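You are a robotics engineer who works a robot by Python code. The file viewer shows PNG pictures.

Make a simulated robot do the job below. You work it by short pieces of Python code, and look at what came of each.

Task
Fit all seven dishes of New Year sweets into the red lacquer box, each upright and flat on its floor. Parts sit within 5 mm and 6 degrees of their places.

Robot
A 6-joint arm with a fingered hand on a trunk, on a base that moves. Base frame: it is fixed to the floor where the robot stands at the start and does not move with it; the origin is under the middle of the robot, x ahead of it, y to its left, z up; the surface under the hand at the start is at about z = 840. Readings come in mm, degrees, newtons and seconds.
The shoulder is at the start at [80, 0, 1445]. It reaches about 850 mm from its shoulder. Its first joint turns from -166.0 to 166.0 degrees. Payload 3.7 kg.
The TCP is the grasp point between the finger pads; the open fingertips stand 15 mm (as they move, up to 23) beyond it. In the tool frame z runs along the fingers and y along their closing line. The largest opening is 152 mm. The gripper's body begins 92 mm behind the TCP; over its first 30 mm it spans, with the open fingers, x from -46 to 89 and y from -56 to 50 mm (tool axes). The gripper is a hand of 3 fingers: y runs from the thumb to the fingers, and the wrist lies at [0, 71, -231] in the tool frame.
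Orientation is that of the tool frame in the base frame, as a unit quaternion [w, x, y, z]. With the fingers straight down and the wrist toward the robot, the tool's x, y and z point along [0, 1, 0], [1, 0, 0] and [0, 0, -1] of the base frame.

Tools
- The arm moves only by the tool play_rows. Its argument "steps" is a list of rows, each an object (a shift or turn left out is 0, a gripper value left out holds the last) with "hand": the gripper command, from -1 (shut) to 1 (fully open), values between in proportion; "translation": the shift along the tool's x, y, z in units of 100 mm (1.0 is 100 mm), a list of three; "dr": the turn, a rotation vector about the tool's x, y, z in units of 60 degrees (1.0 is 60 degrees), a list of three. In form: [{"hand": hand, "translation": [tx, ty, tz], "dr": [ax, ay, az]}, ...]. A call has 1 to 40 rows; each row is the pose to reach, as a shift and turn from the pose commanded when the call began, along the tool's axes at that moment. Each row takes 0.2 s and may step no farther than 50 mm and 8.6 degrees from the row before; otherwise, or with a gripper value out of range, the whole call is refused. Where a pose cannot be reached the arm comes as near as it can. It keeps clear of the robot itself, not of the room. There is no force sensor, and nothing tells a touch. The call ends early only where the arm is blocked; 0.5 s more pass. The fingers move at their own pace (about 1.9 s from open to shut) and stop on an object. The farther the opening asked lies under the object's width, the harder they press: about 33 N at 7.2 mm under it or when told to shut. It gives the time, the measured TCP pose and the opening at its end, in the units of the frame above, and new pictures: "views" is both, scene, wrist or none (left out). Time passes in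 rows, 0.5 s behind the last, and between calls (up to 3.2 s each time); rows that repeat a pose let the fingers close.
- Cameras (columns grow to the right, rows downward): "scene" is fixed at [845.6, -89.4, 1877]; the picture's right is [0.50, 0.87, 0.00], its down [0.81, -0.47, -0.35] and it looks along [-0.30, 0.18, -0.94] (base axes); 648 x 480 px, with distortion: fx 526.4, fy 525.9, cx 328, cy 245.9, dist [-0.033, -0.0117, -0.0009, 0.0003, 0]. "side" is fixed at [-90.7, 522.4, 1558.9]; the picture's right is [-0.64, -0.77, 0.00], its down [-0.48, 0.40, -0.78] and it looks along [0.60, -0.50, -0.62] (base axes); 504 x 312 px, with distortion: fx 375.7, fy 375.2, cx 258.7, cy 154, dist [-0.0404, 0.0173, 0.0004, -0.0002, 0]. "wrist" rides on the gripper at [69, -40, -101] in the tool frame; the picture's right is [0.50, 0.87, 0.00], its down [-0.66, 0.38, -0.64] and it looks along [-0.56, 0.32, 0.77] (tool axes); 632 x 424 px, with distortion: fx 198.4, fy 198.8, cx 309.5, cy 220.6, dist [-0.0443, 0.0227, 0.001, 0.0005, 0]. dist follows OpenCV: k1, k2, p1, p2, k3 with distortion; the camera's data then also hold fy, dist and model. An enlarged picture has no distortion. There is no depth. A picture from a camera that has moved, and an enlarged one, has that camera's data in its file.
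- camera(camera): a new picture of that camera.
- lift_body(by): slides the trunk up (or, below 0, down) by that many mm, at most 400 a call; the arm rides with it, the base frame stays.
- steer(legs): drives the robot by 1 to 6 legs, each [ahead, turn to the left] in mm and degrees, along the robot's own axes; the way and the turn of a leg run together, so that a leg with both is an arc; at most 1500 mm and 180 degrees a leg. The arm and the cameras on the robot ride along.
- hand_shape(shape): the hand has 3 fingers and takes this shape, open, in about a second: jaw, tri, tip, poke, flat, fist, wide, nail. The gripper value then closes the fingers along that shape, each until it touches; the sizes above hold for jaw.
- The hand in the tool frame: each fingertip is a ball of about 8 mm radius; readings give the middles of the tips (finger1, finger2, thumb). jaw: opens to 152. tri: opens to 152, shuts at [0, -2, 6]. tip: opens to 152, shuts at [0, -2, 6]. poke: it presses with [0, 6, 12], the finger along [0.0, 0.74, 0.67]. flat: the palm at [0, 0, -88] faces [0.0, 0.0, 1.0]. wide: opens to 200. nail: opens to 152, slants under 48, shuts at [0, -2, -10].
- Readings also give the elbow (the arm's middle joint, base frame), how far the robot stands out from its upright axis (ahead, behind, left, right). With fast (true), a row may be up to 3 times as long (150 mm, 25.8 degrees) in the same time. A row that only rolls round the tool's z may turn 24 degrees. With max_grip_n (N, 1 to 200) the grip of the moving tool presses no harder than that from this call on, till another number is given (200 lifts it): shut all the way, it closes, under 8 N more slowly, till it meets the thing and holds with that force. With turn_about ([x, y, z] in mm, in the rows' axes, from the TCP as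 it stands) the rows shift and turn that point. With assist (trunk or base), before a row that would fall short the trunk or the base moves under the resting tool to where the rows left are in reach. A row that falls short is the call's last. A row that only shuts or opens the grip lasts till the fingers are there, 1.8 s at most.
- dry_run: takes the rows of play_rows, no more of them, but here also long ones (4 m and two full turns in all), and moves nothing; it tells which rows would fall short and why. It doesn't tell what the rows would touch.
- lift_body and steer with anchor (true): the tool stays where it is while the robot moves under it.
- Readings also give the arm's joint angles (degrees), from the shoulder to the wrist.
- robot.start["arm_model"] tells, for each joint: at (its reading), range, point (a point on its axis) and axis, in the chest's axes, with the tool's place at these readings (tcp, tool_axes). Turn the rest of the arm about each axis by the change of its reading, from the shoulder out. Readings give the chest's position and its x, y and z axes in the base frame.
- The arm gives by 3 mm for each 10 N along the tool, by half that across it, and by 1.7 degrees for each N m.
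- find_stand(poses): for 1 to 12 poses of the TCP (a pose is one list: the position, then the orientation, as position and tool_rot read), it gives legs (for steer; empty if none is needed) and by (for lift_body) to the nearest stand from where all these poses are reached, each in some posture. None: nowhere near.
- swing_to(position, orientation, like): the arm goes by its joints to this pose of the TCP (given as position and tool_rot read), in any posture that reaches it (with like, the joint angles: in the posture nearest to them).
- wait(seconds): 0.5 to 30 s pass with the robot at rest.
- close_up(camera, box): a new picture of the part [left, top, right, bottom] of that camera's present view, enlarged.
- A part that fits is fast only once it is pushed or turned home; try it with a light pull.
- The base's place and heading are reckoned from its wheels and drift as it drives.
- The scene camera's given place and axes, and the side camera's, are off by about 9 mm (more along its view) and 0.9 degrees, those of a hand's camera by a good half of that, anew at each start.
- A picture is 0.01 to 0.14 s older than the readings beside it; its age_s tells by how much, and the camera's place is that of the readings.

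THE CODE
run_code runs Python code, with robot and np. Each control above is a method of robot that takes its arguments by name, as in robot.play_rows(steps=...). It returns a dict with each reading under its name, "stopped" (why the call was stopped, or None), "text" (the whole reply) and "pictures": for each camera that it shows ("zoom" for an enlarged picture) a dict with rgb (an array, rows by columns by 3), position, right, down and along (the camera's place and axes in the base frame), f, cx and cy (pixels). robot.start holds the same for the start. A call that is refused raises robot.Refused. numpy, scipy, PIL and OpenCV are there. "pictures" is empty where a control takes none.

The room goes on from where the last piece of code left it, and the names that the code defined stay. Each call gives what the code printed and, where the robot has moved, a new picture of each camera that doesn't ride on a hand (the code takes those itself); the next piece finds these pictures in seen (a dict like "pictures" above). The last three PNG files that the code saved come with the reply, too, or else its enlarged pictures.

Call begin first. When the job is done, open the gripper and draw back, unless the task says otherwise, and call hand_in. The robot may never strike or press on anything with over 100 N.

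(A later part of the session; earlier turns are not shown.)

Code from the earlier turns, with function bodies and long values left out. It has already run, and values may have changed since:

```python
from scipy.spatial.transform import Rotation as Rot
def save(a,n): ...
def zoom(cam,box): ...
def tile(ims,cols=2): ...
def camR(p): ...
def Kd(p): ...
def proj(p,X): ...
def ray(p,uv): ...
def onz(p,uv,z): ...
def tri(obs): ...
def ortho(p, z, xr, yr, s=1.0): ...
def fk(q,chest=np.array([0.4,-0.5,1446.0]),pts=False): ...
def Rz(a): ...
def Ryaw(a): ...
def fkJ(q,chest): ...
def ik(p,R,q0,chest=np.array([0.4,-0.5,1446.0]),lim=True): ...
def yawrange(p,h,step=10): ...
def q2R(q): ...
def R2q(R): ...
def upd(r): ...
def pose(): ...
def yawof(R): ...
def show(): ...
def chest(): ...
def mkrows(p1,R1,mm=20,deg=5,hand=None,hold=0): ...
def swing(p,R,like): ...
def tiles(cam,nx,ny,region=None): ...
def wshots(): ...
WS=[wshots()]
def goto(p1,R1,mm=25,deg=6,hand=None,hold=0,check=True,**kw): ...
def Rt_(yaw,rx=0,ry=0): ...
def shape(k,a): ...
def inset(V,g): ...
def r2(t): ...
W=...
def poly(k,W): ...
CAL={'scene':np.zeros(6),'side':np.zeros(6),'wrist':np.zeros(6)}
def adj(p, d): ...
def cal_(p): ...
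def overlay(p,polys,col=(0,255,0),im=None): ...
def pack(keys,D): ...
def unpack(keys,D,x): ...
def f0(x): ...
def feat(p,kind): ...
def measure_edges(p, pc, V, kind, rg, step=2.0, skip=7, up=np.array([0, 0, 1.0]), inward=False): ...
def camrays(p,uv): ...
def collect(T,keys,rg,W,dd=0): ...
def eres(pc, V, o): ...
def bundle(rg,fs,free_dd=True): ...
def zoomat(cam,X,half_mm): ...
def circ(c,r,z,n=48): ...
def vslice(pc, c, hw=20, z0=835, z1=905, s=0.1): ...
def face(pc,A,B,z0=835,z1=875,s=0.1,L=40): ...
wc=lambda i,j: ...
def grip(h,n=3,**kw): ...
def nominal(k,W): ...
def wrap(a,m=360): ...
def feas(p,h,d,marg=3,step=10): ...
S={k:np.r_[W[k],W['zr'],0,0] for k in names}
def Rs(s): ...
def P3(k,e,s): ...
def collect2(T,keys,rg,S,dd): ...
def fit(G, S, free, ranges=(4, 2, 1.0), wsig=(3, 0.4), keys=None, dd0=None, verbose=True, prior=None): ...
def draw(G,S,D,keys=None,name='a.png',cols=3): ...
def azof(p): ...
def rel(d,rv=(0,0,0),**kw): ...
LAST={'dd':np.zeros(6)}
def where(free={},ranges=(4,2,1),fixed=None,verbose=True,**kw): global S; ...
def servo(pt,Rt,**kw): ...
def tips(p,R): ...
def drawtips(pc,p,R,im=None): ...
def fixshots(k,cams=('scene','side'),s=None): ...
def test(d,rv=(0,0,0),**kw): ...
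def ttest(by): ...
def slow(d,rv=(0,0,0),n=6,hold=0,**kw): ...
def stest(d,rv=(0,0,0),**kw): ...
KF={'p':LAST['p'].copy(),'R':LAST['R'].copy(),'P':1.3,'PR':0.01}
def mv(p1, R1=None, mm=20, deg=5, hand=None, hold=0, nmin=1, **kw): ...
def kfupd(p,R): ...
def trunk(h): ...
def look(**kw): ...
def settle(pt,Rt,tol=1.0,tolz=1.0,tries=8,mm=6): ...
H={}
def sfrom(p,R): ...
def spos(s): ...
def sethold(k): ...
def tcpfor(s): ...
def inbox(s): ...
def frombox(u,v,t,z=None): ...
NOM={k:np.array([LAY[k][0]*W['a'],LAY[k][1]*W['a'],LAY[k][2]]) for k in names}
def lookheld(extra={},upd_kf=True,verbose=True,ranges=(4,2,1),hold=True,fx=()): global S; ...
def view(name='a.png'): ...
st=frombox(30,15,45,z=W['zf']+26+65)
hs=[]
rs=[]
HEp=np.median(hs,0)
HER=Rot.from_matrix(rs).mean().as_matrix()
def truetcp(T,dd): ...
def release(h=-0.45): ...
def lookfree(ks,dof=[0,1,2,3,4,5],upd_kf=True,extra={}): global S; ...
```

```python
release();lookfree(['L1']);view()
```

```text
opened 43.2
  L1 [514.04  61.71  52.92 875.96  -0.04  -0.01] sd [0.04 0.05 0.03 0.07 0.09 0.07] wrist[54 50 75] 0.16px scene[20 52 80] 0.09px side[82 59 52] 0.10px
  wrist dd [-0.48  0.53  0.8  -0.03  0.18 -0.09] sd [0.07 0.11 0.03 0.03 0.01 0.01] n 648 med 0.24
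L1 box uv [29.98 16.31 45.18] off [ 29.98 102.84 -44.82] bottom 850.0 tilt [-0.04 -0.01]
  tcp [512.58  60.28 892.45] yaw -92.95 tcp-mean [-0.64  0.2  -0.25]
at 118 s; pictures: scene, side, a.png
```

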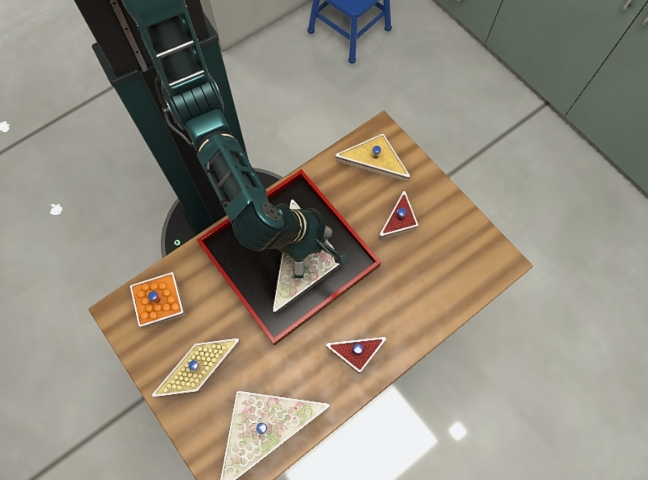

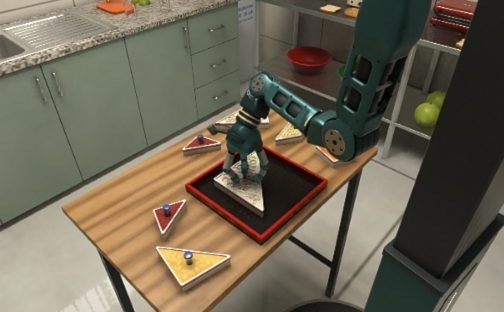

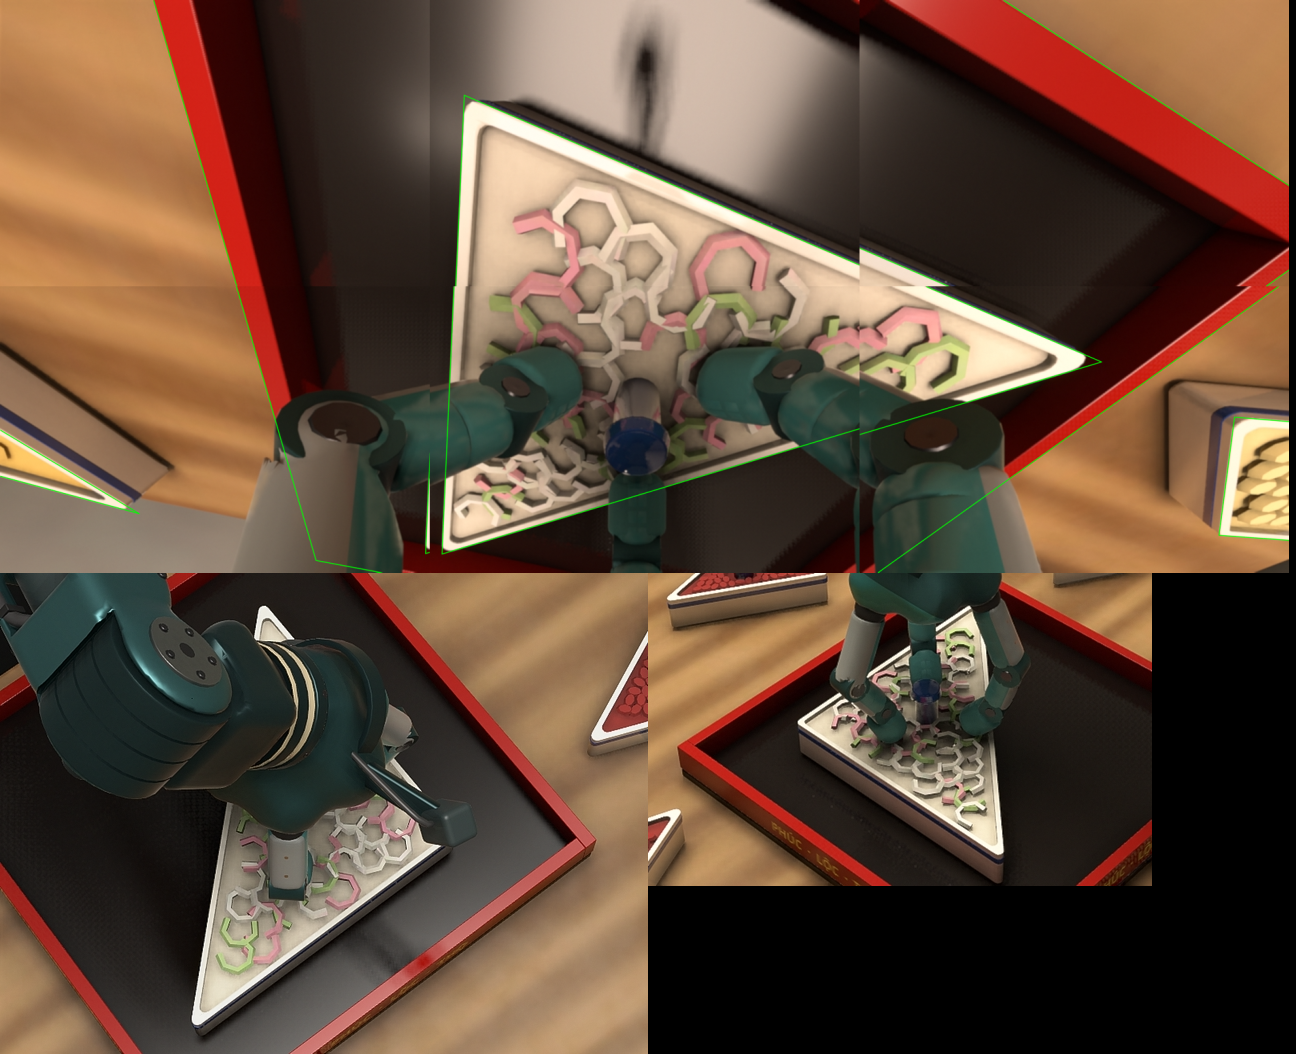

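```python
W['zf']=849.95;ZS=W['zf']+26
def grasp(k,yaw,tol=1.3,force=25):
    z=S[k][3]+20.3
    mv((*S[k][:2],z+20),Ryaw(yaw),mm=8);look()
    ok=settle((*S[k][:2],z),Ryaw(yaw),tol,1.2)
    if not ok: print('not centred');return False
    grip(-1,1,max_grip_n=force);r=grip(-1,3);print('closed',r['gripper_width'],r['fingertips'])
    lookfree([k],upd_kf=False);sethold(k);print('inhand',H['p'])
    return 9<r['gripper_width']<16
mv(KF['p']+[0,0,36],mm=8)
k='L1';yaw=azof(S[k])-163;print(yaw)
mv((*S[k][:2],932),Ryaw(yaw),deg=6);show();look()
if grasp(k,yaw):
    mv(KF['p']+[0,0,8],mm=3);lookheld()
view()
```

```text
-151.14829819412003
t 122.4 p [514.   60.5 930.6] yaw -151.34 tilt [0.18 0.3 ] w 43.5 q [-6.6, -10.4, 0.0, 114.0, 15.5, -66.1, 156.6] chest [139.4, -0.1, 1475.5] base [138.0, -4.2, -0.0]
  tcp [513.76  62.1  931.27] yaw -151.28 tilt [0.26 0.34] | mean [513.89  61.93 931.59] sd 0.86 | t-r [-0.24  1.6   0.67]
  tcp [512.52  62.56 915.51] yaw -151.30 tilt [ 0.02 -0.17] | mean [513.49  62.02 915.98] sd 0.69 | t-r [-0.58  0.36  0.81]
  tcp [515.09  61.41 896.  ] yaw -151.32 tilt [ 0.04 -0.16] | mean [514.33  61.63 896.19] sd 0.59 | t-r [-1.01  1.11 -0.2 ]
closed 14.0 [[11.0, 6.1, 4.8], [-11.1, 6.1, 4.9], [-0.1, -13.1, 5.2]]
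  L1 [515.14  62.69  53.3  876.59  -0.1    0.15] sd [0.04 0.07 0.04 0.08 0.11 0.11] wrist[27 54 55] 0.11px scene[25 45 82] 0.06px side[82 49 45] 0.14px
  wrist dd [-0.82  2.19  0.85  0.    0.01 -0.04] sd [0.08 0.11 0.03 0.03 0.01 0.01] n 741 med 0.17
L1 box uv [31.2  17.13 45.56] off [ 31.2  103.66 -44.44] bottom 850.6 tilt [-0.1   0.15]
  tcp [515.34  62.23 896.  ] yaw -151.33 tcp-mean [ 1.01  0.6  -0.19]
inhand [-0.54 -0.06 19.4 ]
  L1 [513.93  62.92  53.31 884.55   0.62  -0.51] sd [0.04 0.07 0.04 0.09 0.12 0.12] wrist[26 51 54] 0.07px scene[25 45 82] 0.18px side[82 47 15] 0.08px
  wrist dd [-1.42  0.96  0.48  0.01  0.1  -0.15] sd [0.09 0.11 0.03 0.03 0.01 0.01] n 769 med 0.16
L1 box uv [30.03 17.52 45.57] off [ 30.03 104.05 -44.43] bottom 858.5 tilt [ 0.62 -0.51] | inhand [-0.43 -0.11 19.15] slip [ 0.71 -0.68  0.  ] | tcp-mean [-0.23  0.71 -0.38] sd 0.53 w 14.5
at 130 s; pictures: scene, side, a.png
```

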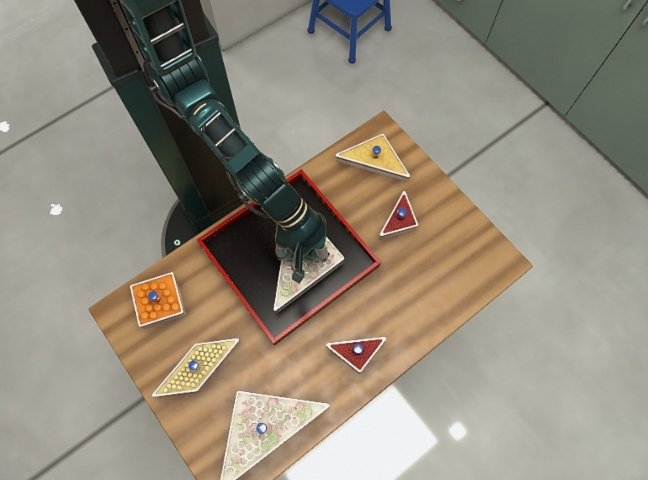

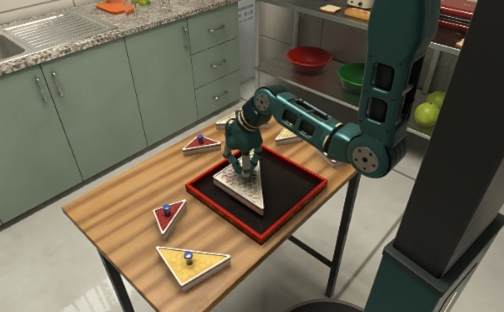

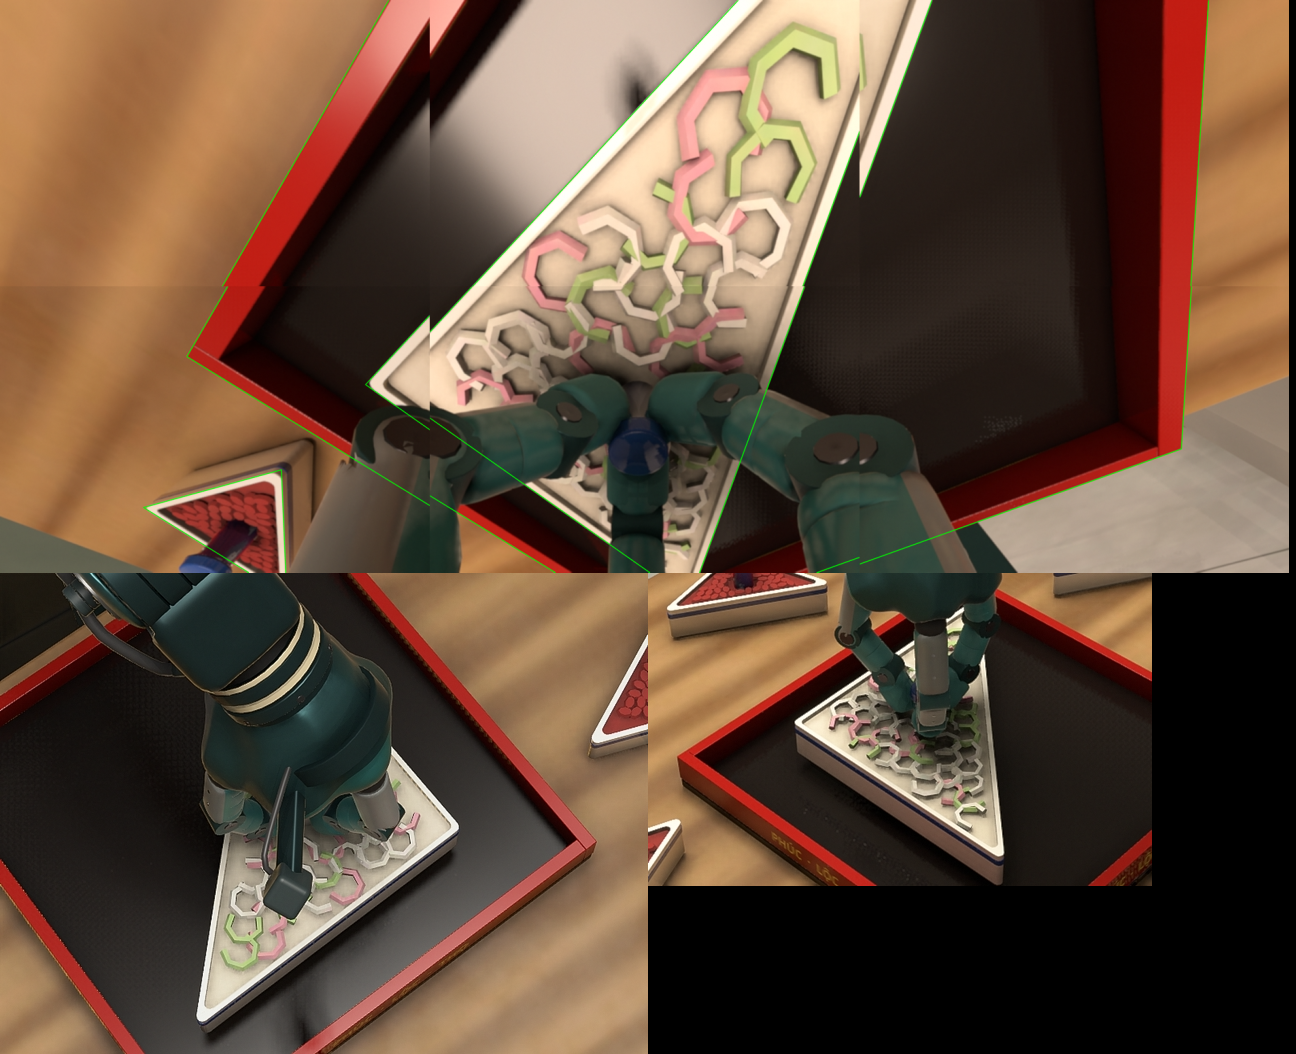

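```python
def to(u,v,t,dz,**kw): return mv(*tcpfor(frombox(u,v,t,ZS+dz)),**kw)
def off(du,dv,dz,dt=0,**kw):
    n=NOM[H['k']];return to(n[0]+du,n[1]+dv,n[2]+dt,dz,**kw)
def mid(mu,mvv,t): return mu+42.7*np.cos(np.radians(t)),mvv+42.7*np.sin(np.radians(t)),t
to(*mid(0,-28,60),8,mm=10,deg=3);to(*mid(0,-50,75),8,mm=10,deg=3);lookheld()
to(*mid(0,-90,90),7,mm=8,deg=2.5);lookheld()
off(0.5,6,5,mm=6);lookheld();show();view()
```

```text
L1 [498.41  34.41  83.   883.79  -0.07   0.05] sd [0.08 0.06 0.04 0.08 0.12 0.08] wrist[25 36 54] 0.18px scene[11 48 71] 0.13px side[82 52 47] 0.16px
  wrist dd [ 0.47  0.96  0.13  0.04 -0.01 -0.08] sd [0.06 0.09 0.06 0.02 0.02 0.01] n 685 med 0.25
L1 box uv [10.81 -8.64 75.25] off [ 10.81  77.89 -14.75] bottom 857.8 tilt [-0.07  0.05] | inhand [-0.75 -0.24 19.15] slip [-0.13  0.05  0.1 ] | tcp-mean [-0.04 -0.15 -0.11] sd 0.59 w 14.2
  L1 [492.76  -4.72  97.85 884.66   0.12   0.25] sd [0.06 0.05 0.03 0.07 0.1  0.06] wrist[26 37 54] 0.11px scene[ 8 50 68] 0.10px side[82 52 82] 0.16px
  wrist dd [-1.08  0.69  0.35  0.03  0.06 -0.03] sd [0.08 0.11 0.04 0.03 0.02 0.01] n 700 med 0.21
L1 box uv [ -0.06 -46.65  90.11] off [-0.06 39.88  0.11] bottom 858.7 tilt [0.12 0.25] | inhand [-0.82 -0.27 19.14] slip [ 0.08 -0.04  0.05] | tcp-mean [0.01 0.42 1.25] sd 0.59 w 14.3
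  L1 [499.16 -36.74  97.87 882.55   0.29   0.29] sd [0.06 0.05 0.03 0.07 0.1  0.06] wrist[26 42 55] 0.16px scene[10 48 69] 0.10px side[82 42 82] 0.11px
  wrist dd [-0.65 -0.72  0.29  0.11  0.03 -0.09] sd [0.08 0.13 0.03 0.03 0.02 0.01] n 637 med 0.23
L1 box uv [  1.96 -79.23  90.12] off [1.96 7.29 0.12] bottom 856.5 tilt [0.29 0.29] | inhand [-0.81 -0.31 19.16] slip [ 0.17 -0.    0.05] | tcp-mean [1.05 1.1  1.26] sd 0.53 w 14.2
t 138.1 p [500.1 -39.  901.5] yaw -107.02 tilt [-0.12 -0.79] w 14.2 q [21.2, -2.9, 0.0, 100.5, 39.6, -98.5, 91.5] chest [138.3, -0.1, 1475.4] base [138.0, -4.2, -0.0]
at 138 s; pictures: scene, side, a.png
```

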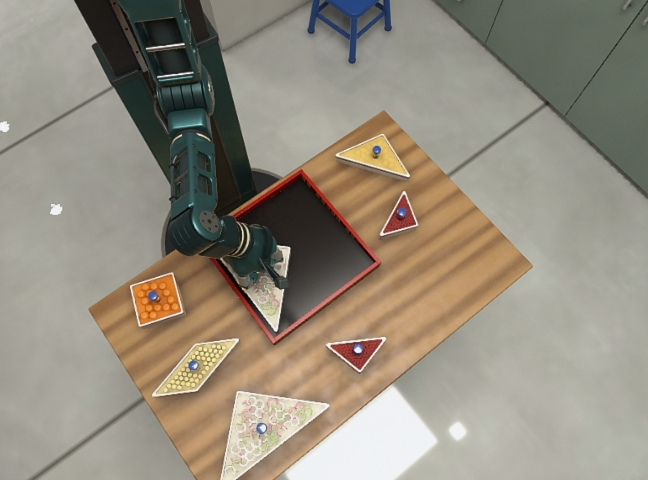

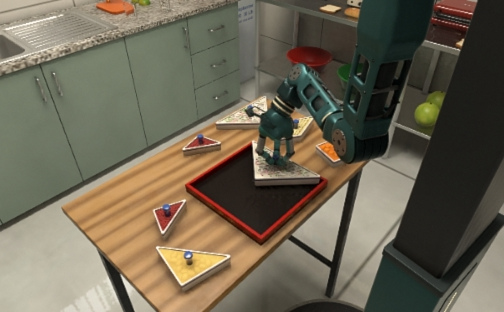

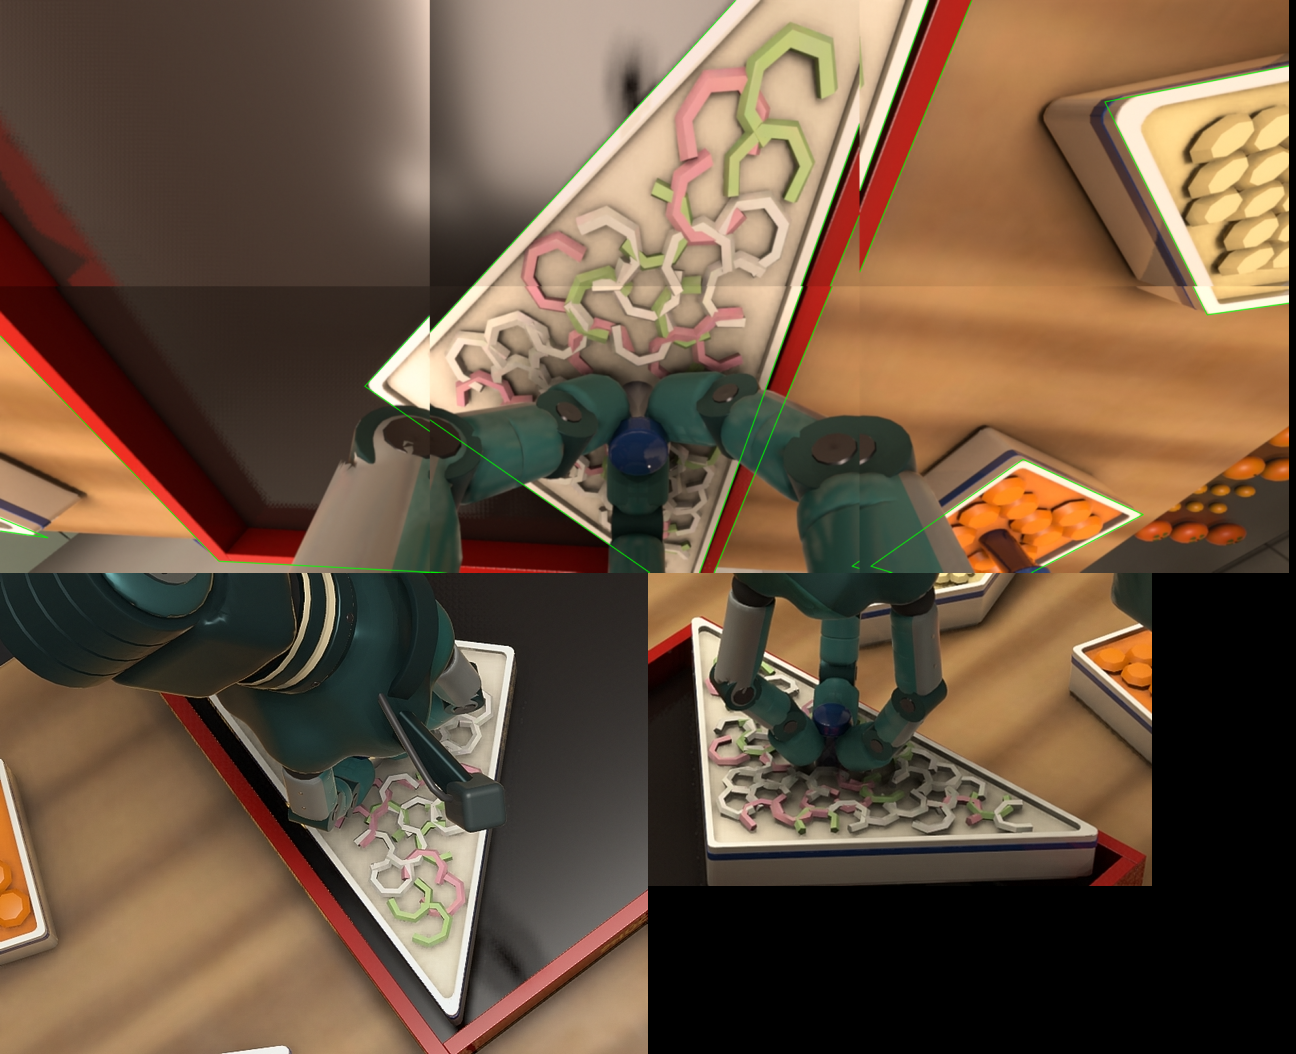

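```python
BX=dict(extra={'box':[0,1,2]},fx=('box',))
off(1.5,2.5,1.5,mm=2);lookheld(upd_kf=False,**BX)
off(1.5,-1.2,-0.3,mm=1.5);lookheld(upd_kf=False,hold=False,**BX);view()
```

```text
L1 [499.65 -40.45  97.87 877.51   0.03  -0.12] sd [0.06 0.05 0.03 0.08 0.09 0.06] wrist[19 27 55] 0.25px scene[10 49 70] 0.11px side[82 43 82] 0.12px scene[10 49 70] 0.11px side[82 44 82] 0.11px
  box [486.55  41.54   7.76 866.68   0.     0.  ] sd [0.06 0.05 0.03] wrist[114  11  44   0] 0.29px scene[0 0 1 0] 0.41px side[ 0  0  0 25] 0.16px scene[216 175   0   0] 0.10px side[256 212   0 256] 0.11px
  wrist dd [-1.52  0.05  0.57 -0.02 -0.   -0.09] sd [0.1  0.15 0.04 0.04 0.02 0.02] n 560 med 0.26
L1 box uv [  1.91 -83.01  90.11] off [1.91 3.52 0.11] bottom 851.5 tilt [ 0.03 -0.12] | inhand [-0.89 -0.34 19.22] slip [-0.   -0.03 -0.01] | tcp-mean [0.35 1.03 0.12] sd 0.54 w 14.2
  L1 [499.46 -44.47  97.88 876.31   0.04  -0.09] sd [0.06 0.05 0.03 0.07 0.09 0.06] wrist[26 38 55] 0.11px scene[10 49 70] 0.10px side[82 43 82] 0.11px scene[10 49 70] 0.08px side[82 50 82] 0.18px
  box [486.54  41.53   7.75 866.68   0.     0.  ] sd [0.06 0.05 0.03] wrist[108   5  42   0] 0.26px side[ 0  0  0 25] 0.16px scene[215 180   0   0] 0.10px side[256 213   0 256] 0.11px
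  wrist dd [-1.35  1.18  1.13  0.    0.01 -0.1 ] sd [0.1  0.16 0.04 0.04 0.02 0.02] n 523 med 0.22
L1 box uv [  1.21 -86.96  90.13] off [ 1.21 -0.44  0.13] bottom 850.3 tilt [ 0.04 -0.09] | inhand [-0.78 -0.3  19.17] slip [0.02 0.06 0.02] | tcp-mean [-0.56  0.78  0.61] sd 0.54 w 14.2
at 140 s; pictures: scene, side, a.png
```

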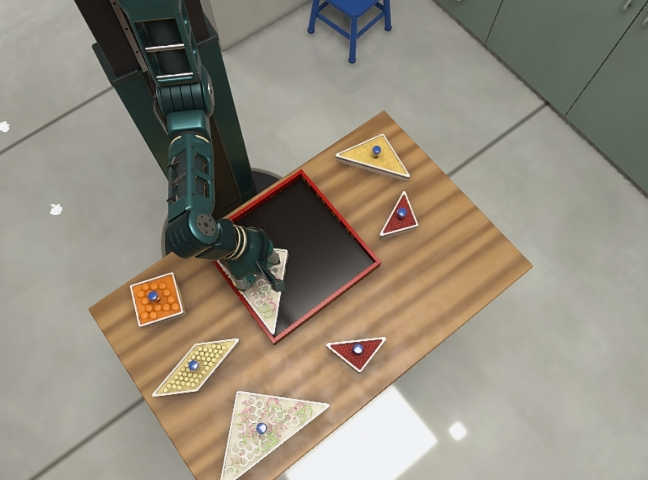

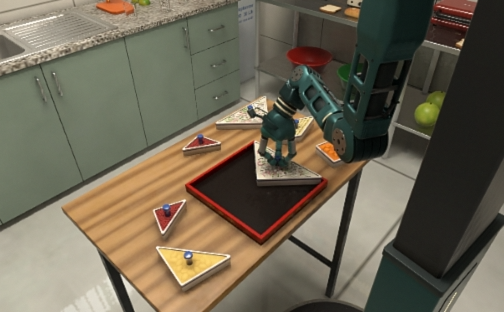

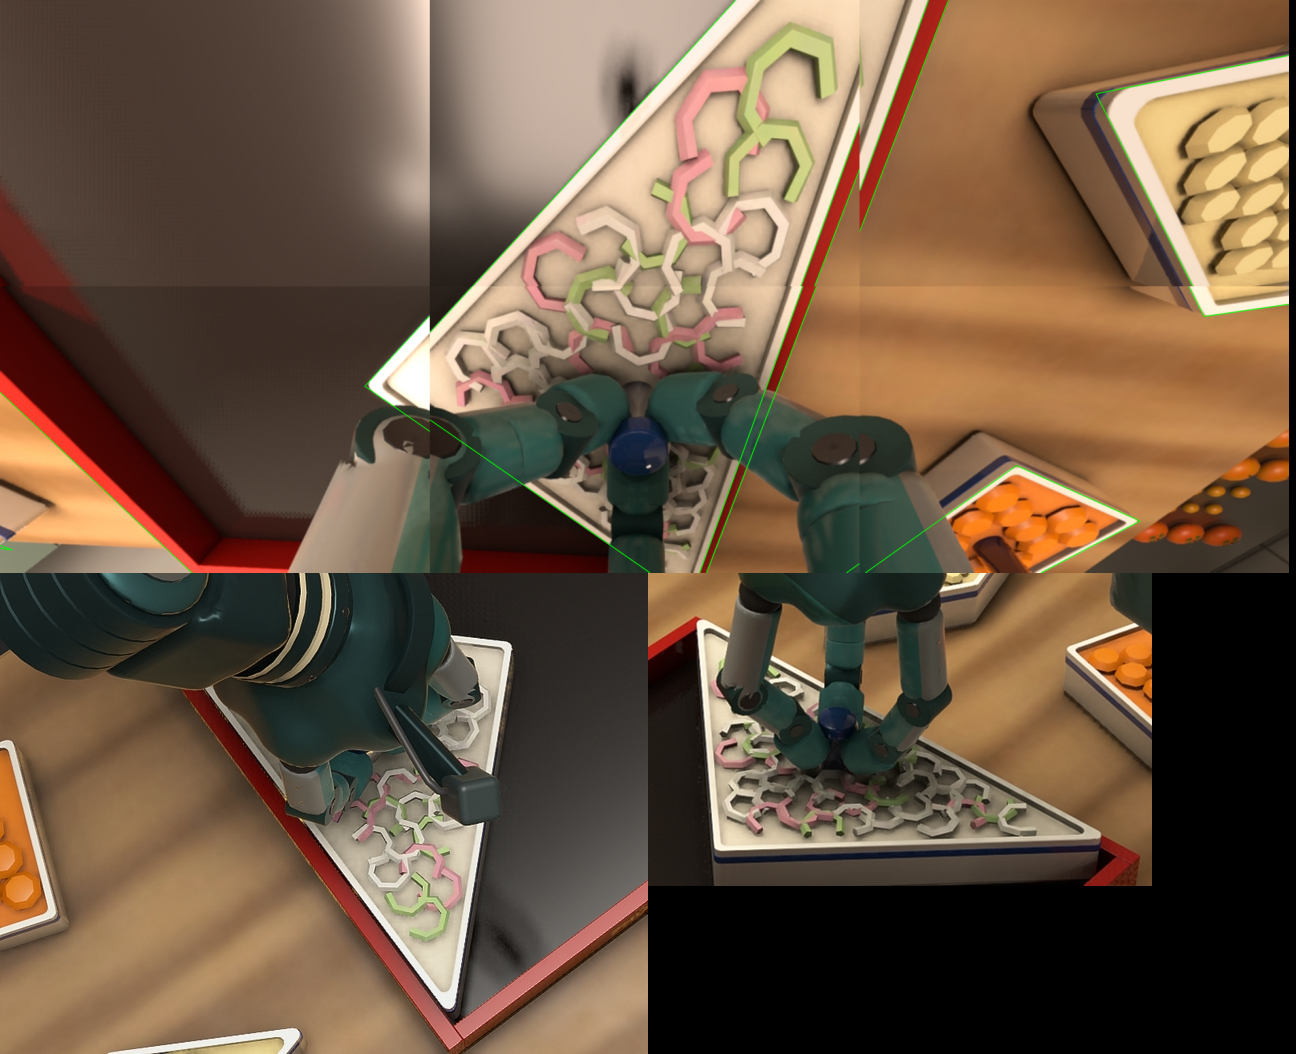

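```python
off(1.8,-2.6,-0.8,nmin=3);lookheld(upd_kf=False,hold=False,**BX);view()
```

```text
L1 [499.89 -45.13  97.71 875.93  -0.05  -0.02] sd [0.06 0.05 0.03 0.07 0.09 0.06] wrist[26 35 54] 0.11px scene[10 49 70] 0.10px side[82 42 82] 0.11px scene[11 48 70] 0.10px side[82 46 82] 0.19px
  box [486.54  41.53   7.76 866.68   0.     0.  ] sd [0.06 0.05 0.03] wrist[106   0  39   0] 0.20px side[ 0  0  0 20] 0.15px scene[215 180   0   0] 0.09px side[256 212   0 256] 0.11px
  wrist dd [-1.12  1.03 -1.01  0.06  0.01 -0.02] sd [0.1  0.16 0.04 0.04 0.02 0.02] n 507 med 0.18
L1 box uv [  1.53 -87.67  89.95] off [ 1.53 -1.15 -0.05] bottom 849.9 tilt [-0.05 -0.02] | inhand [-0.83 -0.36 18.96] slip [-0.08  0.17 -0.15] | tcp-mean [-0.58  1.39  0.52] sd 0.55 w 14.3
at 141 s; pictures: scene, side, a.png
```

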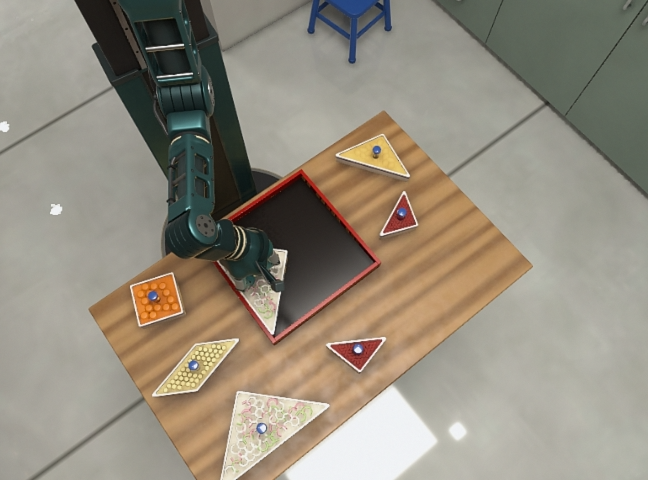

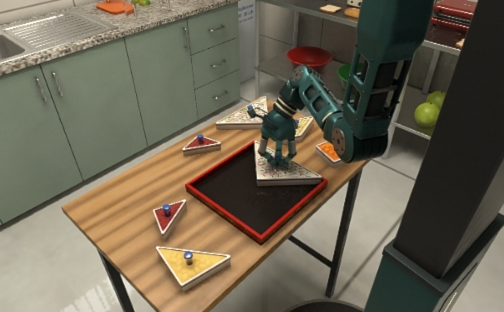

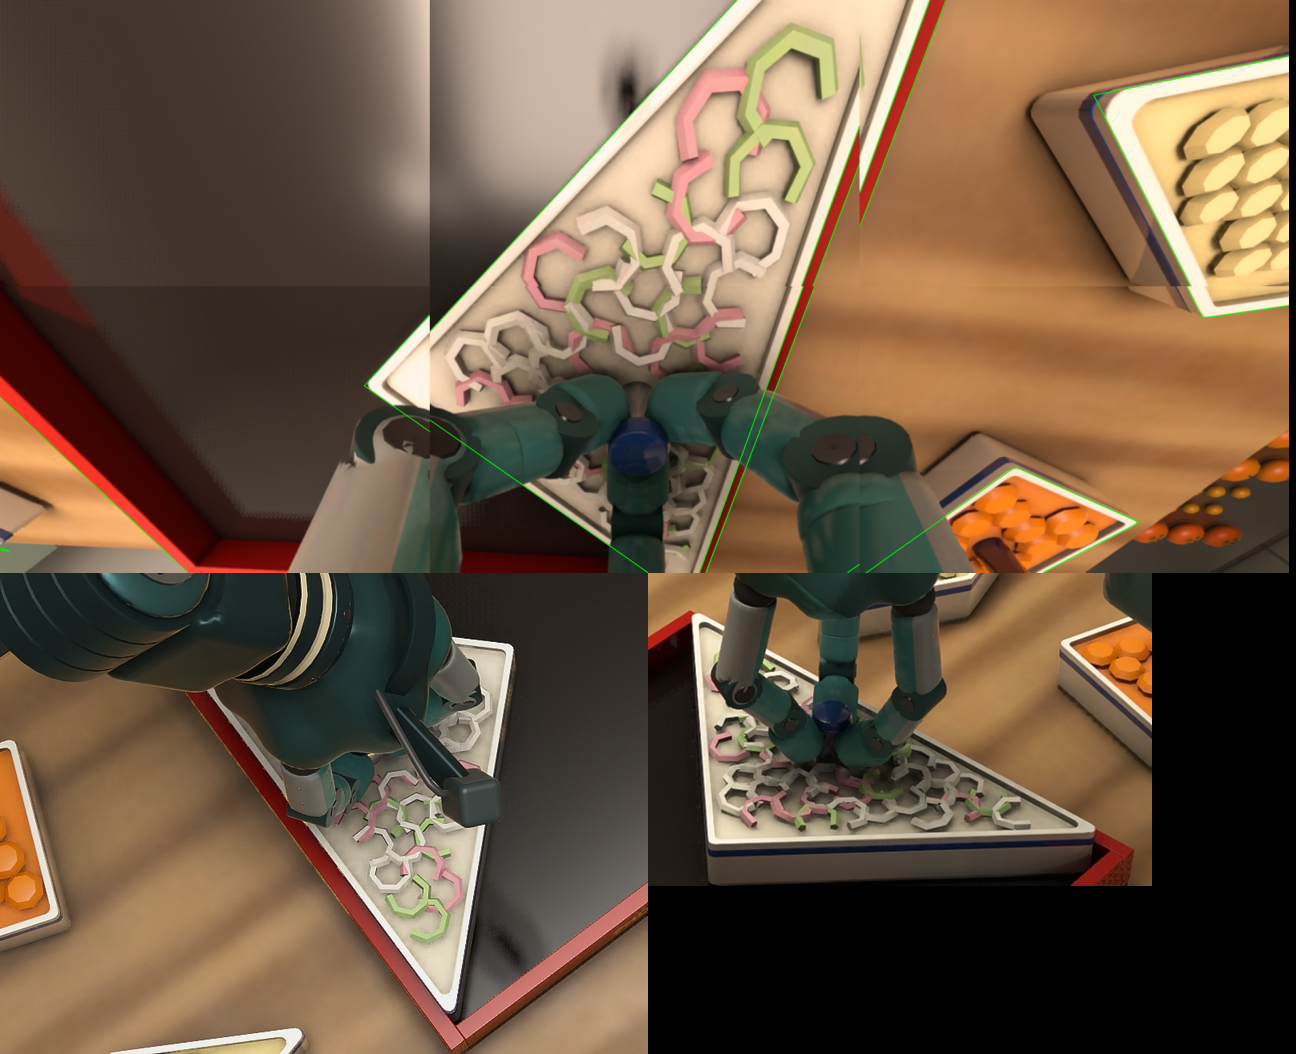

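```python
release();lookfree(['L1'],upd_kf=True)
mv(KF['p']+[0,0,45],mm=10)
def trunkA(h):
    by=h-chest()[2]
    if abs(by)>3:
        upd(robot.lift_body(by=float(by),anchor=True));KF['P']+=9;KF['PR']+=0.05
k='L2';yaw=azof(S[k])-128;print(yaw)
mv((690,-110,960),Ryaw(yaw),mm=25,deg=6);show()
trunkA(1330);show()
mv((*S[k][:2],935),Ryaw(yaw),mm=18);show();look();view()
```

```text
opened 42.8
  L1 [499.87 -45.13  97.7  875.94  -0.01  -0.02] sd [0.07 0.05 0.04 0.07 0.11 0.06] wrist[26 28 55] 0.11px scene[ 8 42 66] 0.09px side[82 40 67] 0.11px
  wrist dd [-1.65  0.99  0.53  0.04  0.04 -0.12] sd [0.08 0.15 0.03 0.04 0.02 0.02] n 460 med 0.18
L1 box uv [  1.51 -87.67  89.94] off [ 1.51 -1.15 -0.06] bottom 849.9 tilt [-0.01 -0.02]
  tcp [500.52 -45.63 893.59] yaw -106.96 tcp-mean [-0.43  0.93 -0.64]
-144.8240993957009
t 147.3 p [ 690.5 -111.1  959.6] yaw -144.92 tilt [-0.15 -0.05] w 43.1 q [19.9, 25.6, 0.0, 73.6, 32.8, -76.2, 123.6] chest [138.1, 0.1, 1475.8] base [138.0, -4.2, -0.0]
t 149.9 p [ 691.  -110.9  960.5] yaw -144.92 tilt [ 0. -0.] w 43.1 q [20.0, 32.3, 0.0, 94.7, 32.3, -99.7, 138.3] chest [138.1, -0.9, 1331.1] base [138.0, -4.2, -0.0]
t 151.9 p [ 773.4 -168.6  933.9] yaw -144.92 tilt [-0.1   0.05] w 43.1 q [22.7, 48.7, 0.0, 56.0, 33.3, -82.3, 124.3] chest [138.1, -0.9, 1331.2] base [138.0, -4.2, -0.0]
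  tcp [ 773.05 -169.16  933.92] yaw -144.76 tilt [-0.26  0.07] | mean [ 773.01 -169.01  934.04] sd 1.08 | t-r [-0.35 -0.56  0.02]
at 152 s; pictures: scene, side, a.png
```

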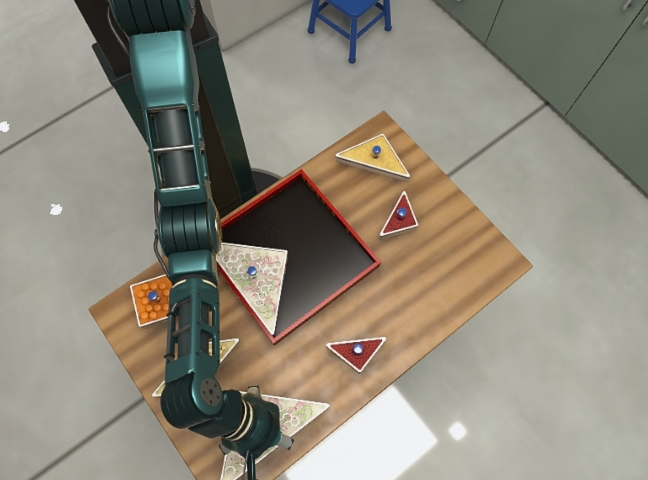

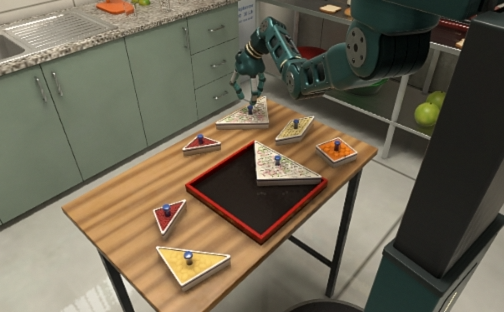

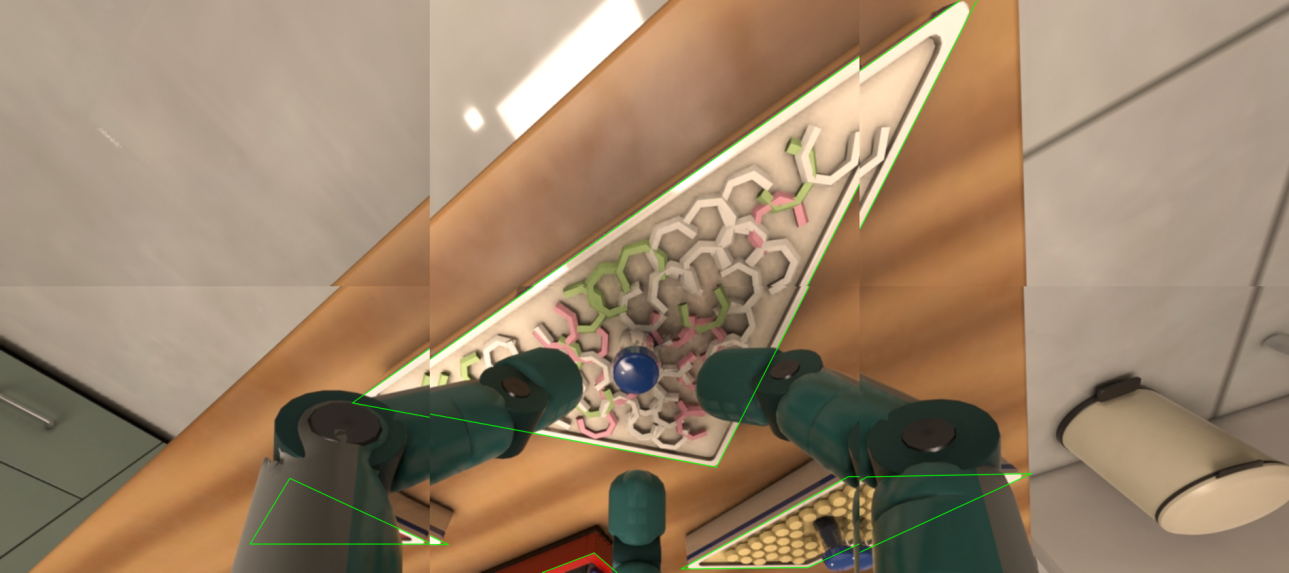

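```python
if grasp(k,yaw):
    mv(KF['p']+[0,0,12],mm=4);lookheld()
view()
```

```text
tcp [ 772.59 -167.8   909.61] yaw -144.75 tilt [ 0.27 -0.31] | mean [ 772.68 -167.79  908.83] sd 0.79 | t-r [-1.11 -0.3  -0.29]
  tcp [ 772.95 -168.32  888.2 ] yaw -144.77 tilt [ 0.26 -0.32] | mean [ 772.82 -167.95  888.15] sd 0.65 | t-r [-1.95  0.98  0.2 ]
closed 13.0 [[11.8, 5.8, 5.2], [-10.6, 5.8, 5.1], [0.0, -14.0, 4.4]]
  L2 [ 772.76 -167.52  187.14  867.67   -0.05   -0.06] sd [0.06 0.08 0.03 0.1  0.07 0.09] wrist[51 91 41] 0.14px scene[30 63 69] 0.24px side[53 69 82] 0.17px
  wrist dd [-0.68  0.54  2.93 -0.02  0.06  0.03] sd [0.19 0.29 0.11 0.09 0.03 0.02] n 290 med 0.18
L2 box uv [ 255.37 -245.79  179.38] off [168.85 114.21  -0.62] bottom 841.7 tilt [-0.05 -0.06]
  tcp [ 772.58 -168.39  887.25] yaw -144.81 tcp-mean [-0.24 -0.43 -0.9 ]
inhand [-0.72 -0.65 19.58]
  L2 [ 772.22 -167.17 -172.7   879.8     0.18   -0.15] sd [0.05 0.08 0.03 0.1  0.07 0.08] wrist[53 92 41] 0.13px scene[29 65 68] 0.21px side[55 68 82] 0.18px
  wrist dd [ 0.06  0.11  0.79 -0.06 -0.02 -0.07] sd [0.19 0.27 0.1  0.08 0.03 0.02] n 349 med 0.17
L2 box uv [ 254.89 -245.37  179.54] off [168.36 114.63  -0.46] bottom 853.8 tilt [ 0.18 -0.15] | inhand [-0.95 -0.86 19.43] slip [ 0.18 -0.16  0.19] | tcp-mean [-0.6  -0.3  -0.69] sd 0.57 w 13.1
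at 159 s; pictures: scene, side, a.png
```

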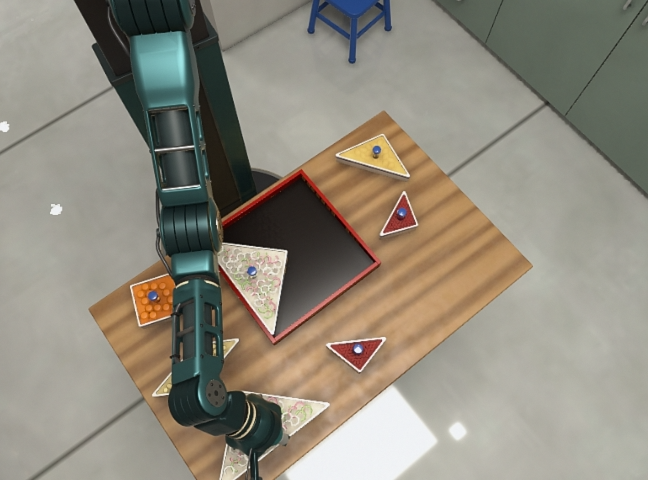

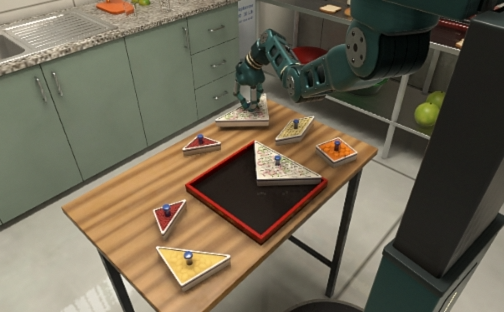

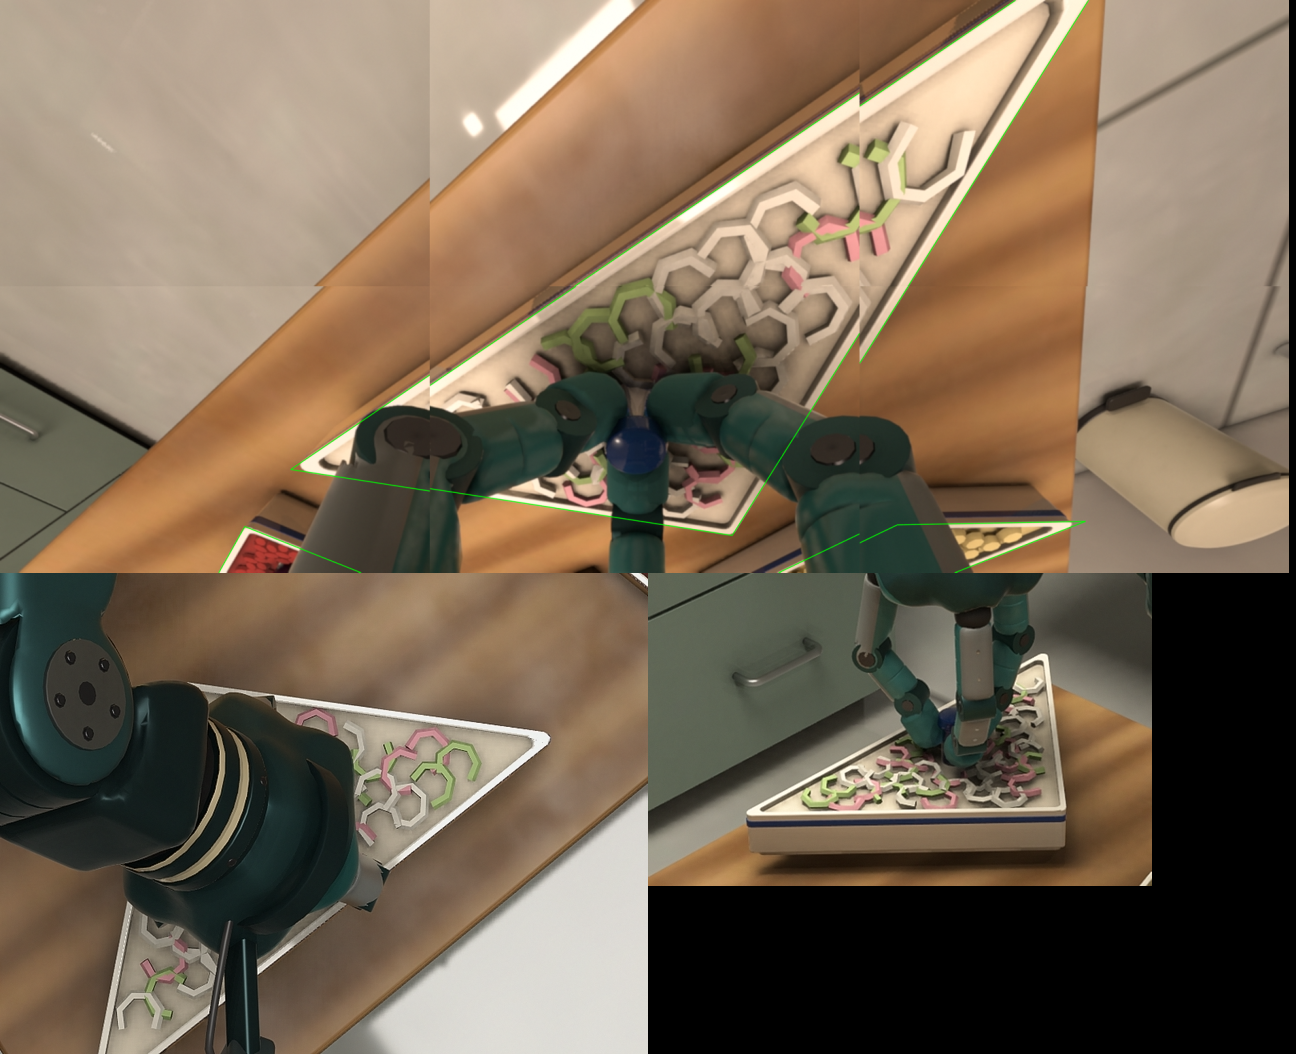

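```python
RC=2.6
def core(k,s): return inset(shape(k,W['a']),W['g']+RC)@r2(s[2]).T+s[:2]
def pdist(A,B):
    best=-1e9
    for P_,Q_ in((A,B),(B,A)):
        E=np.roll(P_,-1,0)-P_;N=np.c_[E[:,1],-E[:,0]]/np.linalg.norm(E,axis=1)[:,None]
        best=max(best,max(((Q_-P_[i])@N[i]).min() for i in range(len(P_))))
    return best
PLACED=['L1']
def gaps(k,s=None,others=None):
    s=inbox(S[k]) if s is None else s;A=core(k,s);o={}
    for nm,v in zip(['far','left','near','right'],[A[:,0].max(),A[:,1].max(),-A[:,0].min(),-A[:,1].min()]):
        g=W['wi']-v-RC
        if g<15:o[nm]=round(float(g),2)
    for j in (PLACED if others is None else others):
        if j!=k:
            g=pdist(A,core(j,inbox(S[j])))-2*RC
            if g<15:o[j]=round(float(g),2)
    return o
print(gaps('L1'),gaps('L2',NOM['L2']+[1.5,5,0]),gaps('L2',NOM['L2']+[-1.7,3.2,0]))
trunk(1420)
off(1.5,5,78,mm=18,deg=4);show();lookheld()
off(1.5,5,36,mm=8);lookheld();print(gaps('L2'));view()
```

```text
{'far': 4.07, 'near': 7.01, 'right': -0.2} {'far': -0.43, 'left': 0.54, 'right': 10.54, 'L1': 5.39} {'far': 2.77, 'left': 2.34, 'right': 8.74, 'L1': 1.86}
t 165.5 p [573.   57.5 973.6] yaw -144.41 tilt [-0.1 -0.2] w 13.2 q [-3.3, 4.9, 0.0, 120.1, 20.0, -89.7, 154.0] chest [138.8, 1.0, 1420.7] base [138.0, -4.2, -0.0]
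  L2 [ 573.12   58.67 -172.29  954.53    0.02   -0.08] sd [0.04 0.06 0.02 0.07 0.05 0.06] wrist[45 94 41] 0.09px scene[ 57 104  35] 0.20px side[54 68 82] 0.09px
  wrist dd [ 0.93  0.95 -0.25  0.06  0.05 -0.16] sd [0.1  0.12 0.05 0.03 0.02 0.01] n 962 med 0.24
L2 box uv [ 88.1    5.29 179.95] off [ 1.58  5.29 -0.05] bottom 928.5 tilt [ 0.02 -0.08] | inhand [-0.62 -0.83 19.39] slip [-0.24 -0.   -0.04] | tcp-mean [-0.05  0.15  0.17] sd 0.94 w 13.2
  L2 [ 573.44   58.71 -172.28  912.36    0.01   -0.03] sd [0.04 0.07 0.02 0.07 0.05 0.07] wrist[40 96 40] 0.11px scene[ 55 104  35] 0.09px side[56 70 82] 0.10px
  wrist dd [-0.02  0.96 -0.77  0.09  0.03 -0.06] sd [0.12 0.18 0.04 0.04 0.02 0.01] n 624 med 0.15
L2 box uv [ 88.43   5.28 179.96] off [ 1.9   5.28 -0.04] bottom 886.4 tilt [ 0.01 -0.03] | inhand [-0.74 -0.92 19.33] slip [-0.04  0.01  0.02] | tcp-mean [0.21 0.1  0.2 ] sd 0.73 w 13.0
{'far': -0.92, 'left': 0.28, 'right': 10.79, 'L1': 5.92}
at 168 s; pictures: scene, side, a.png
```

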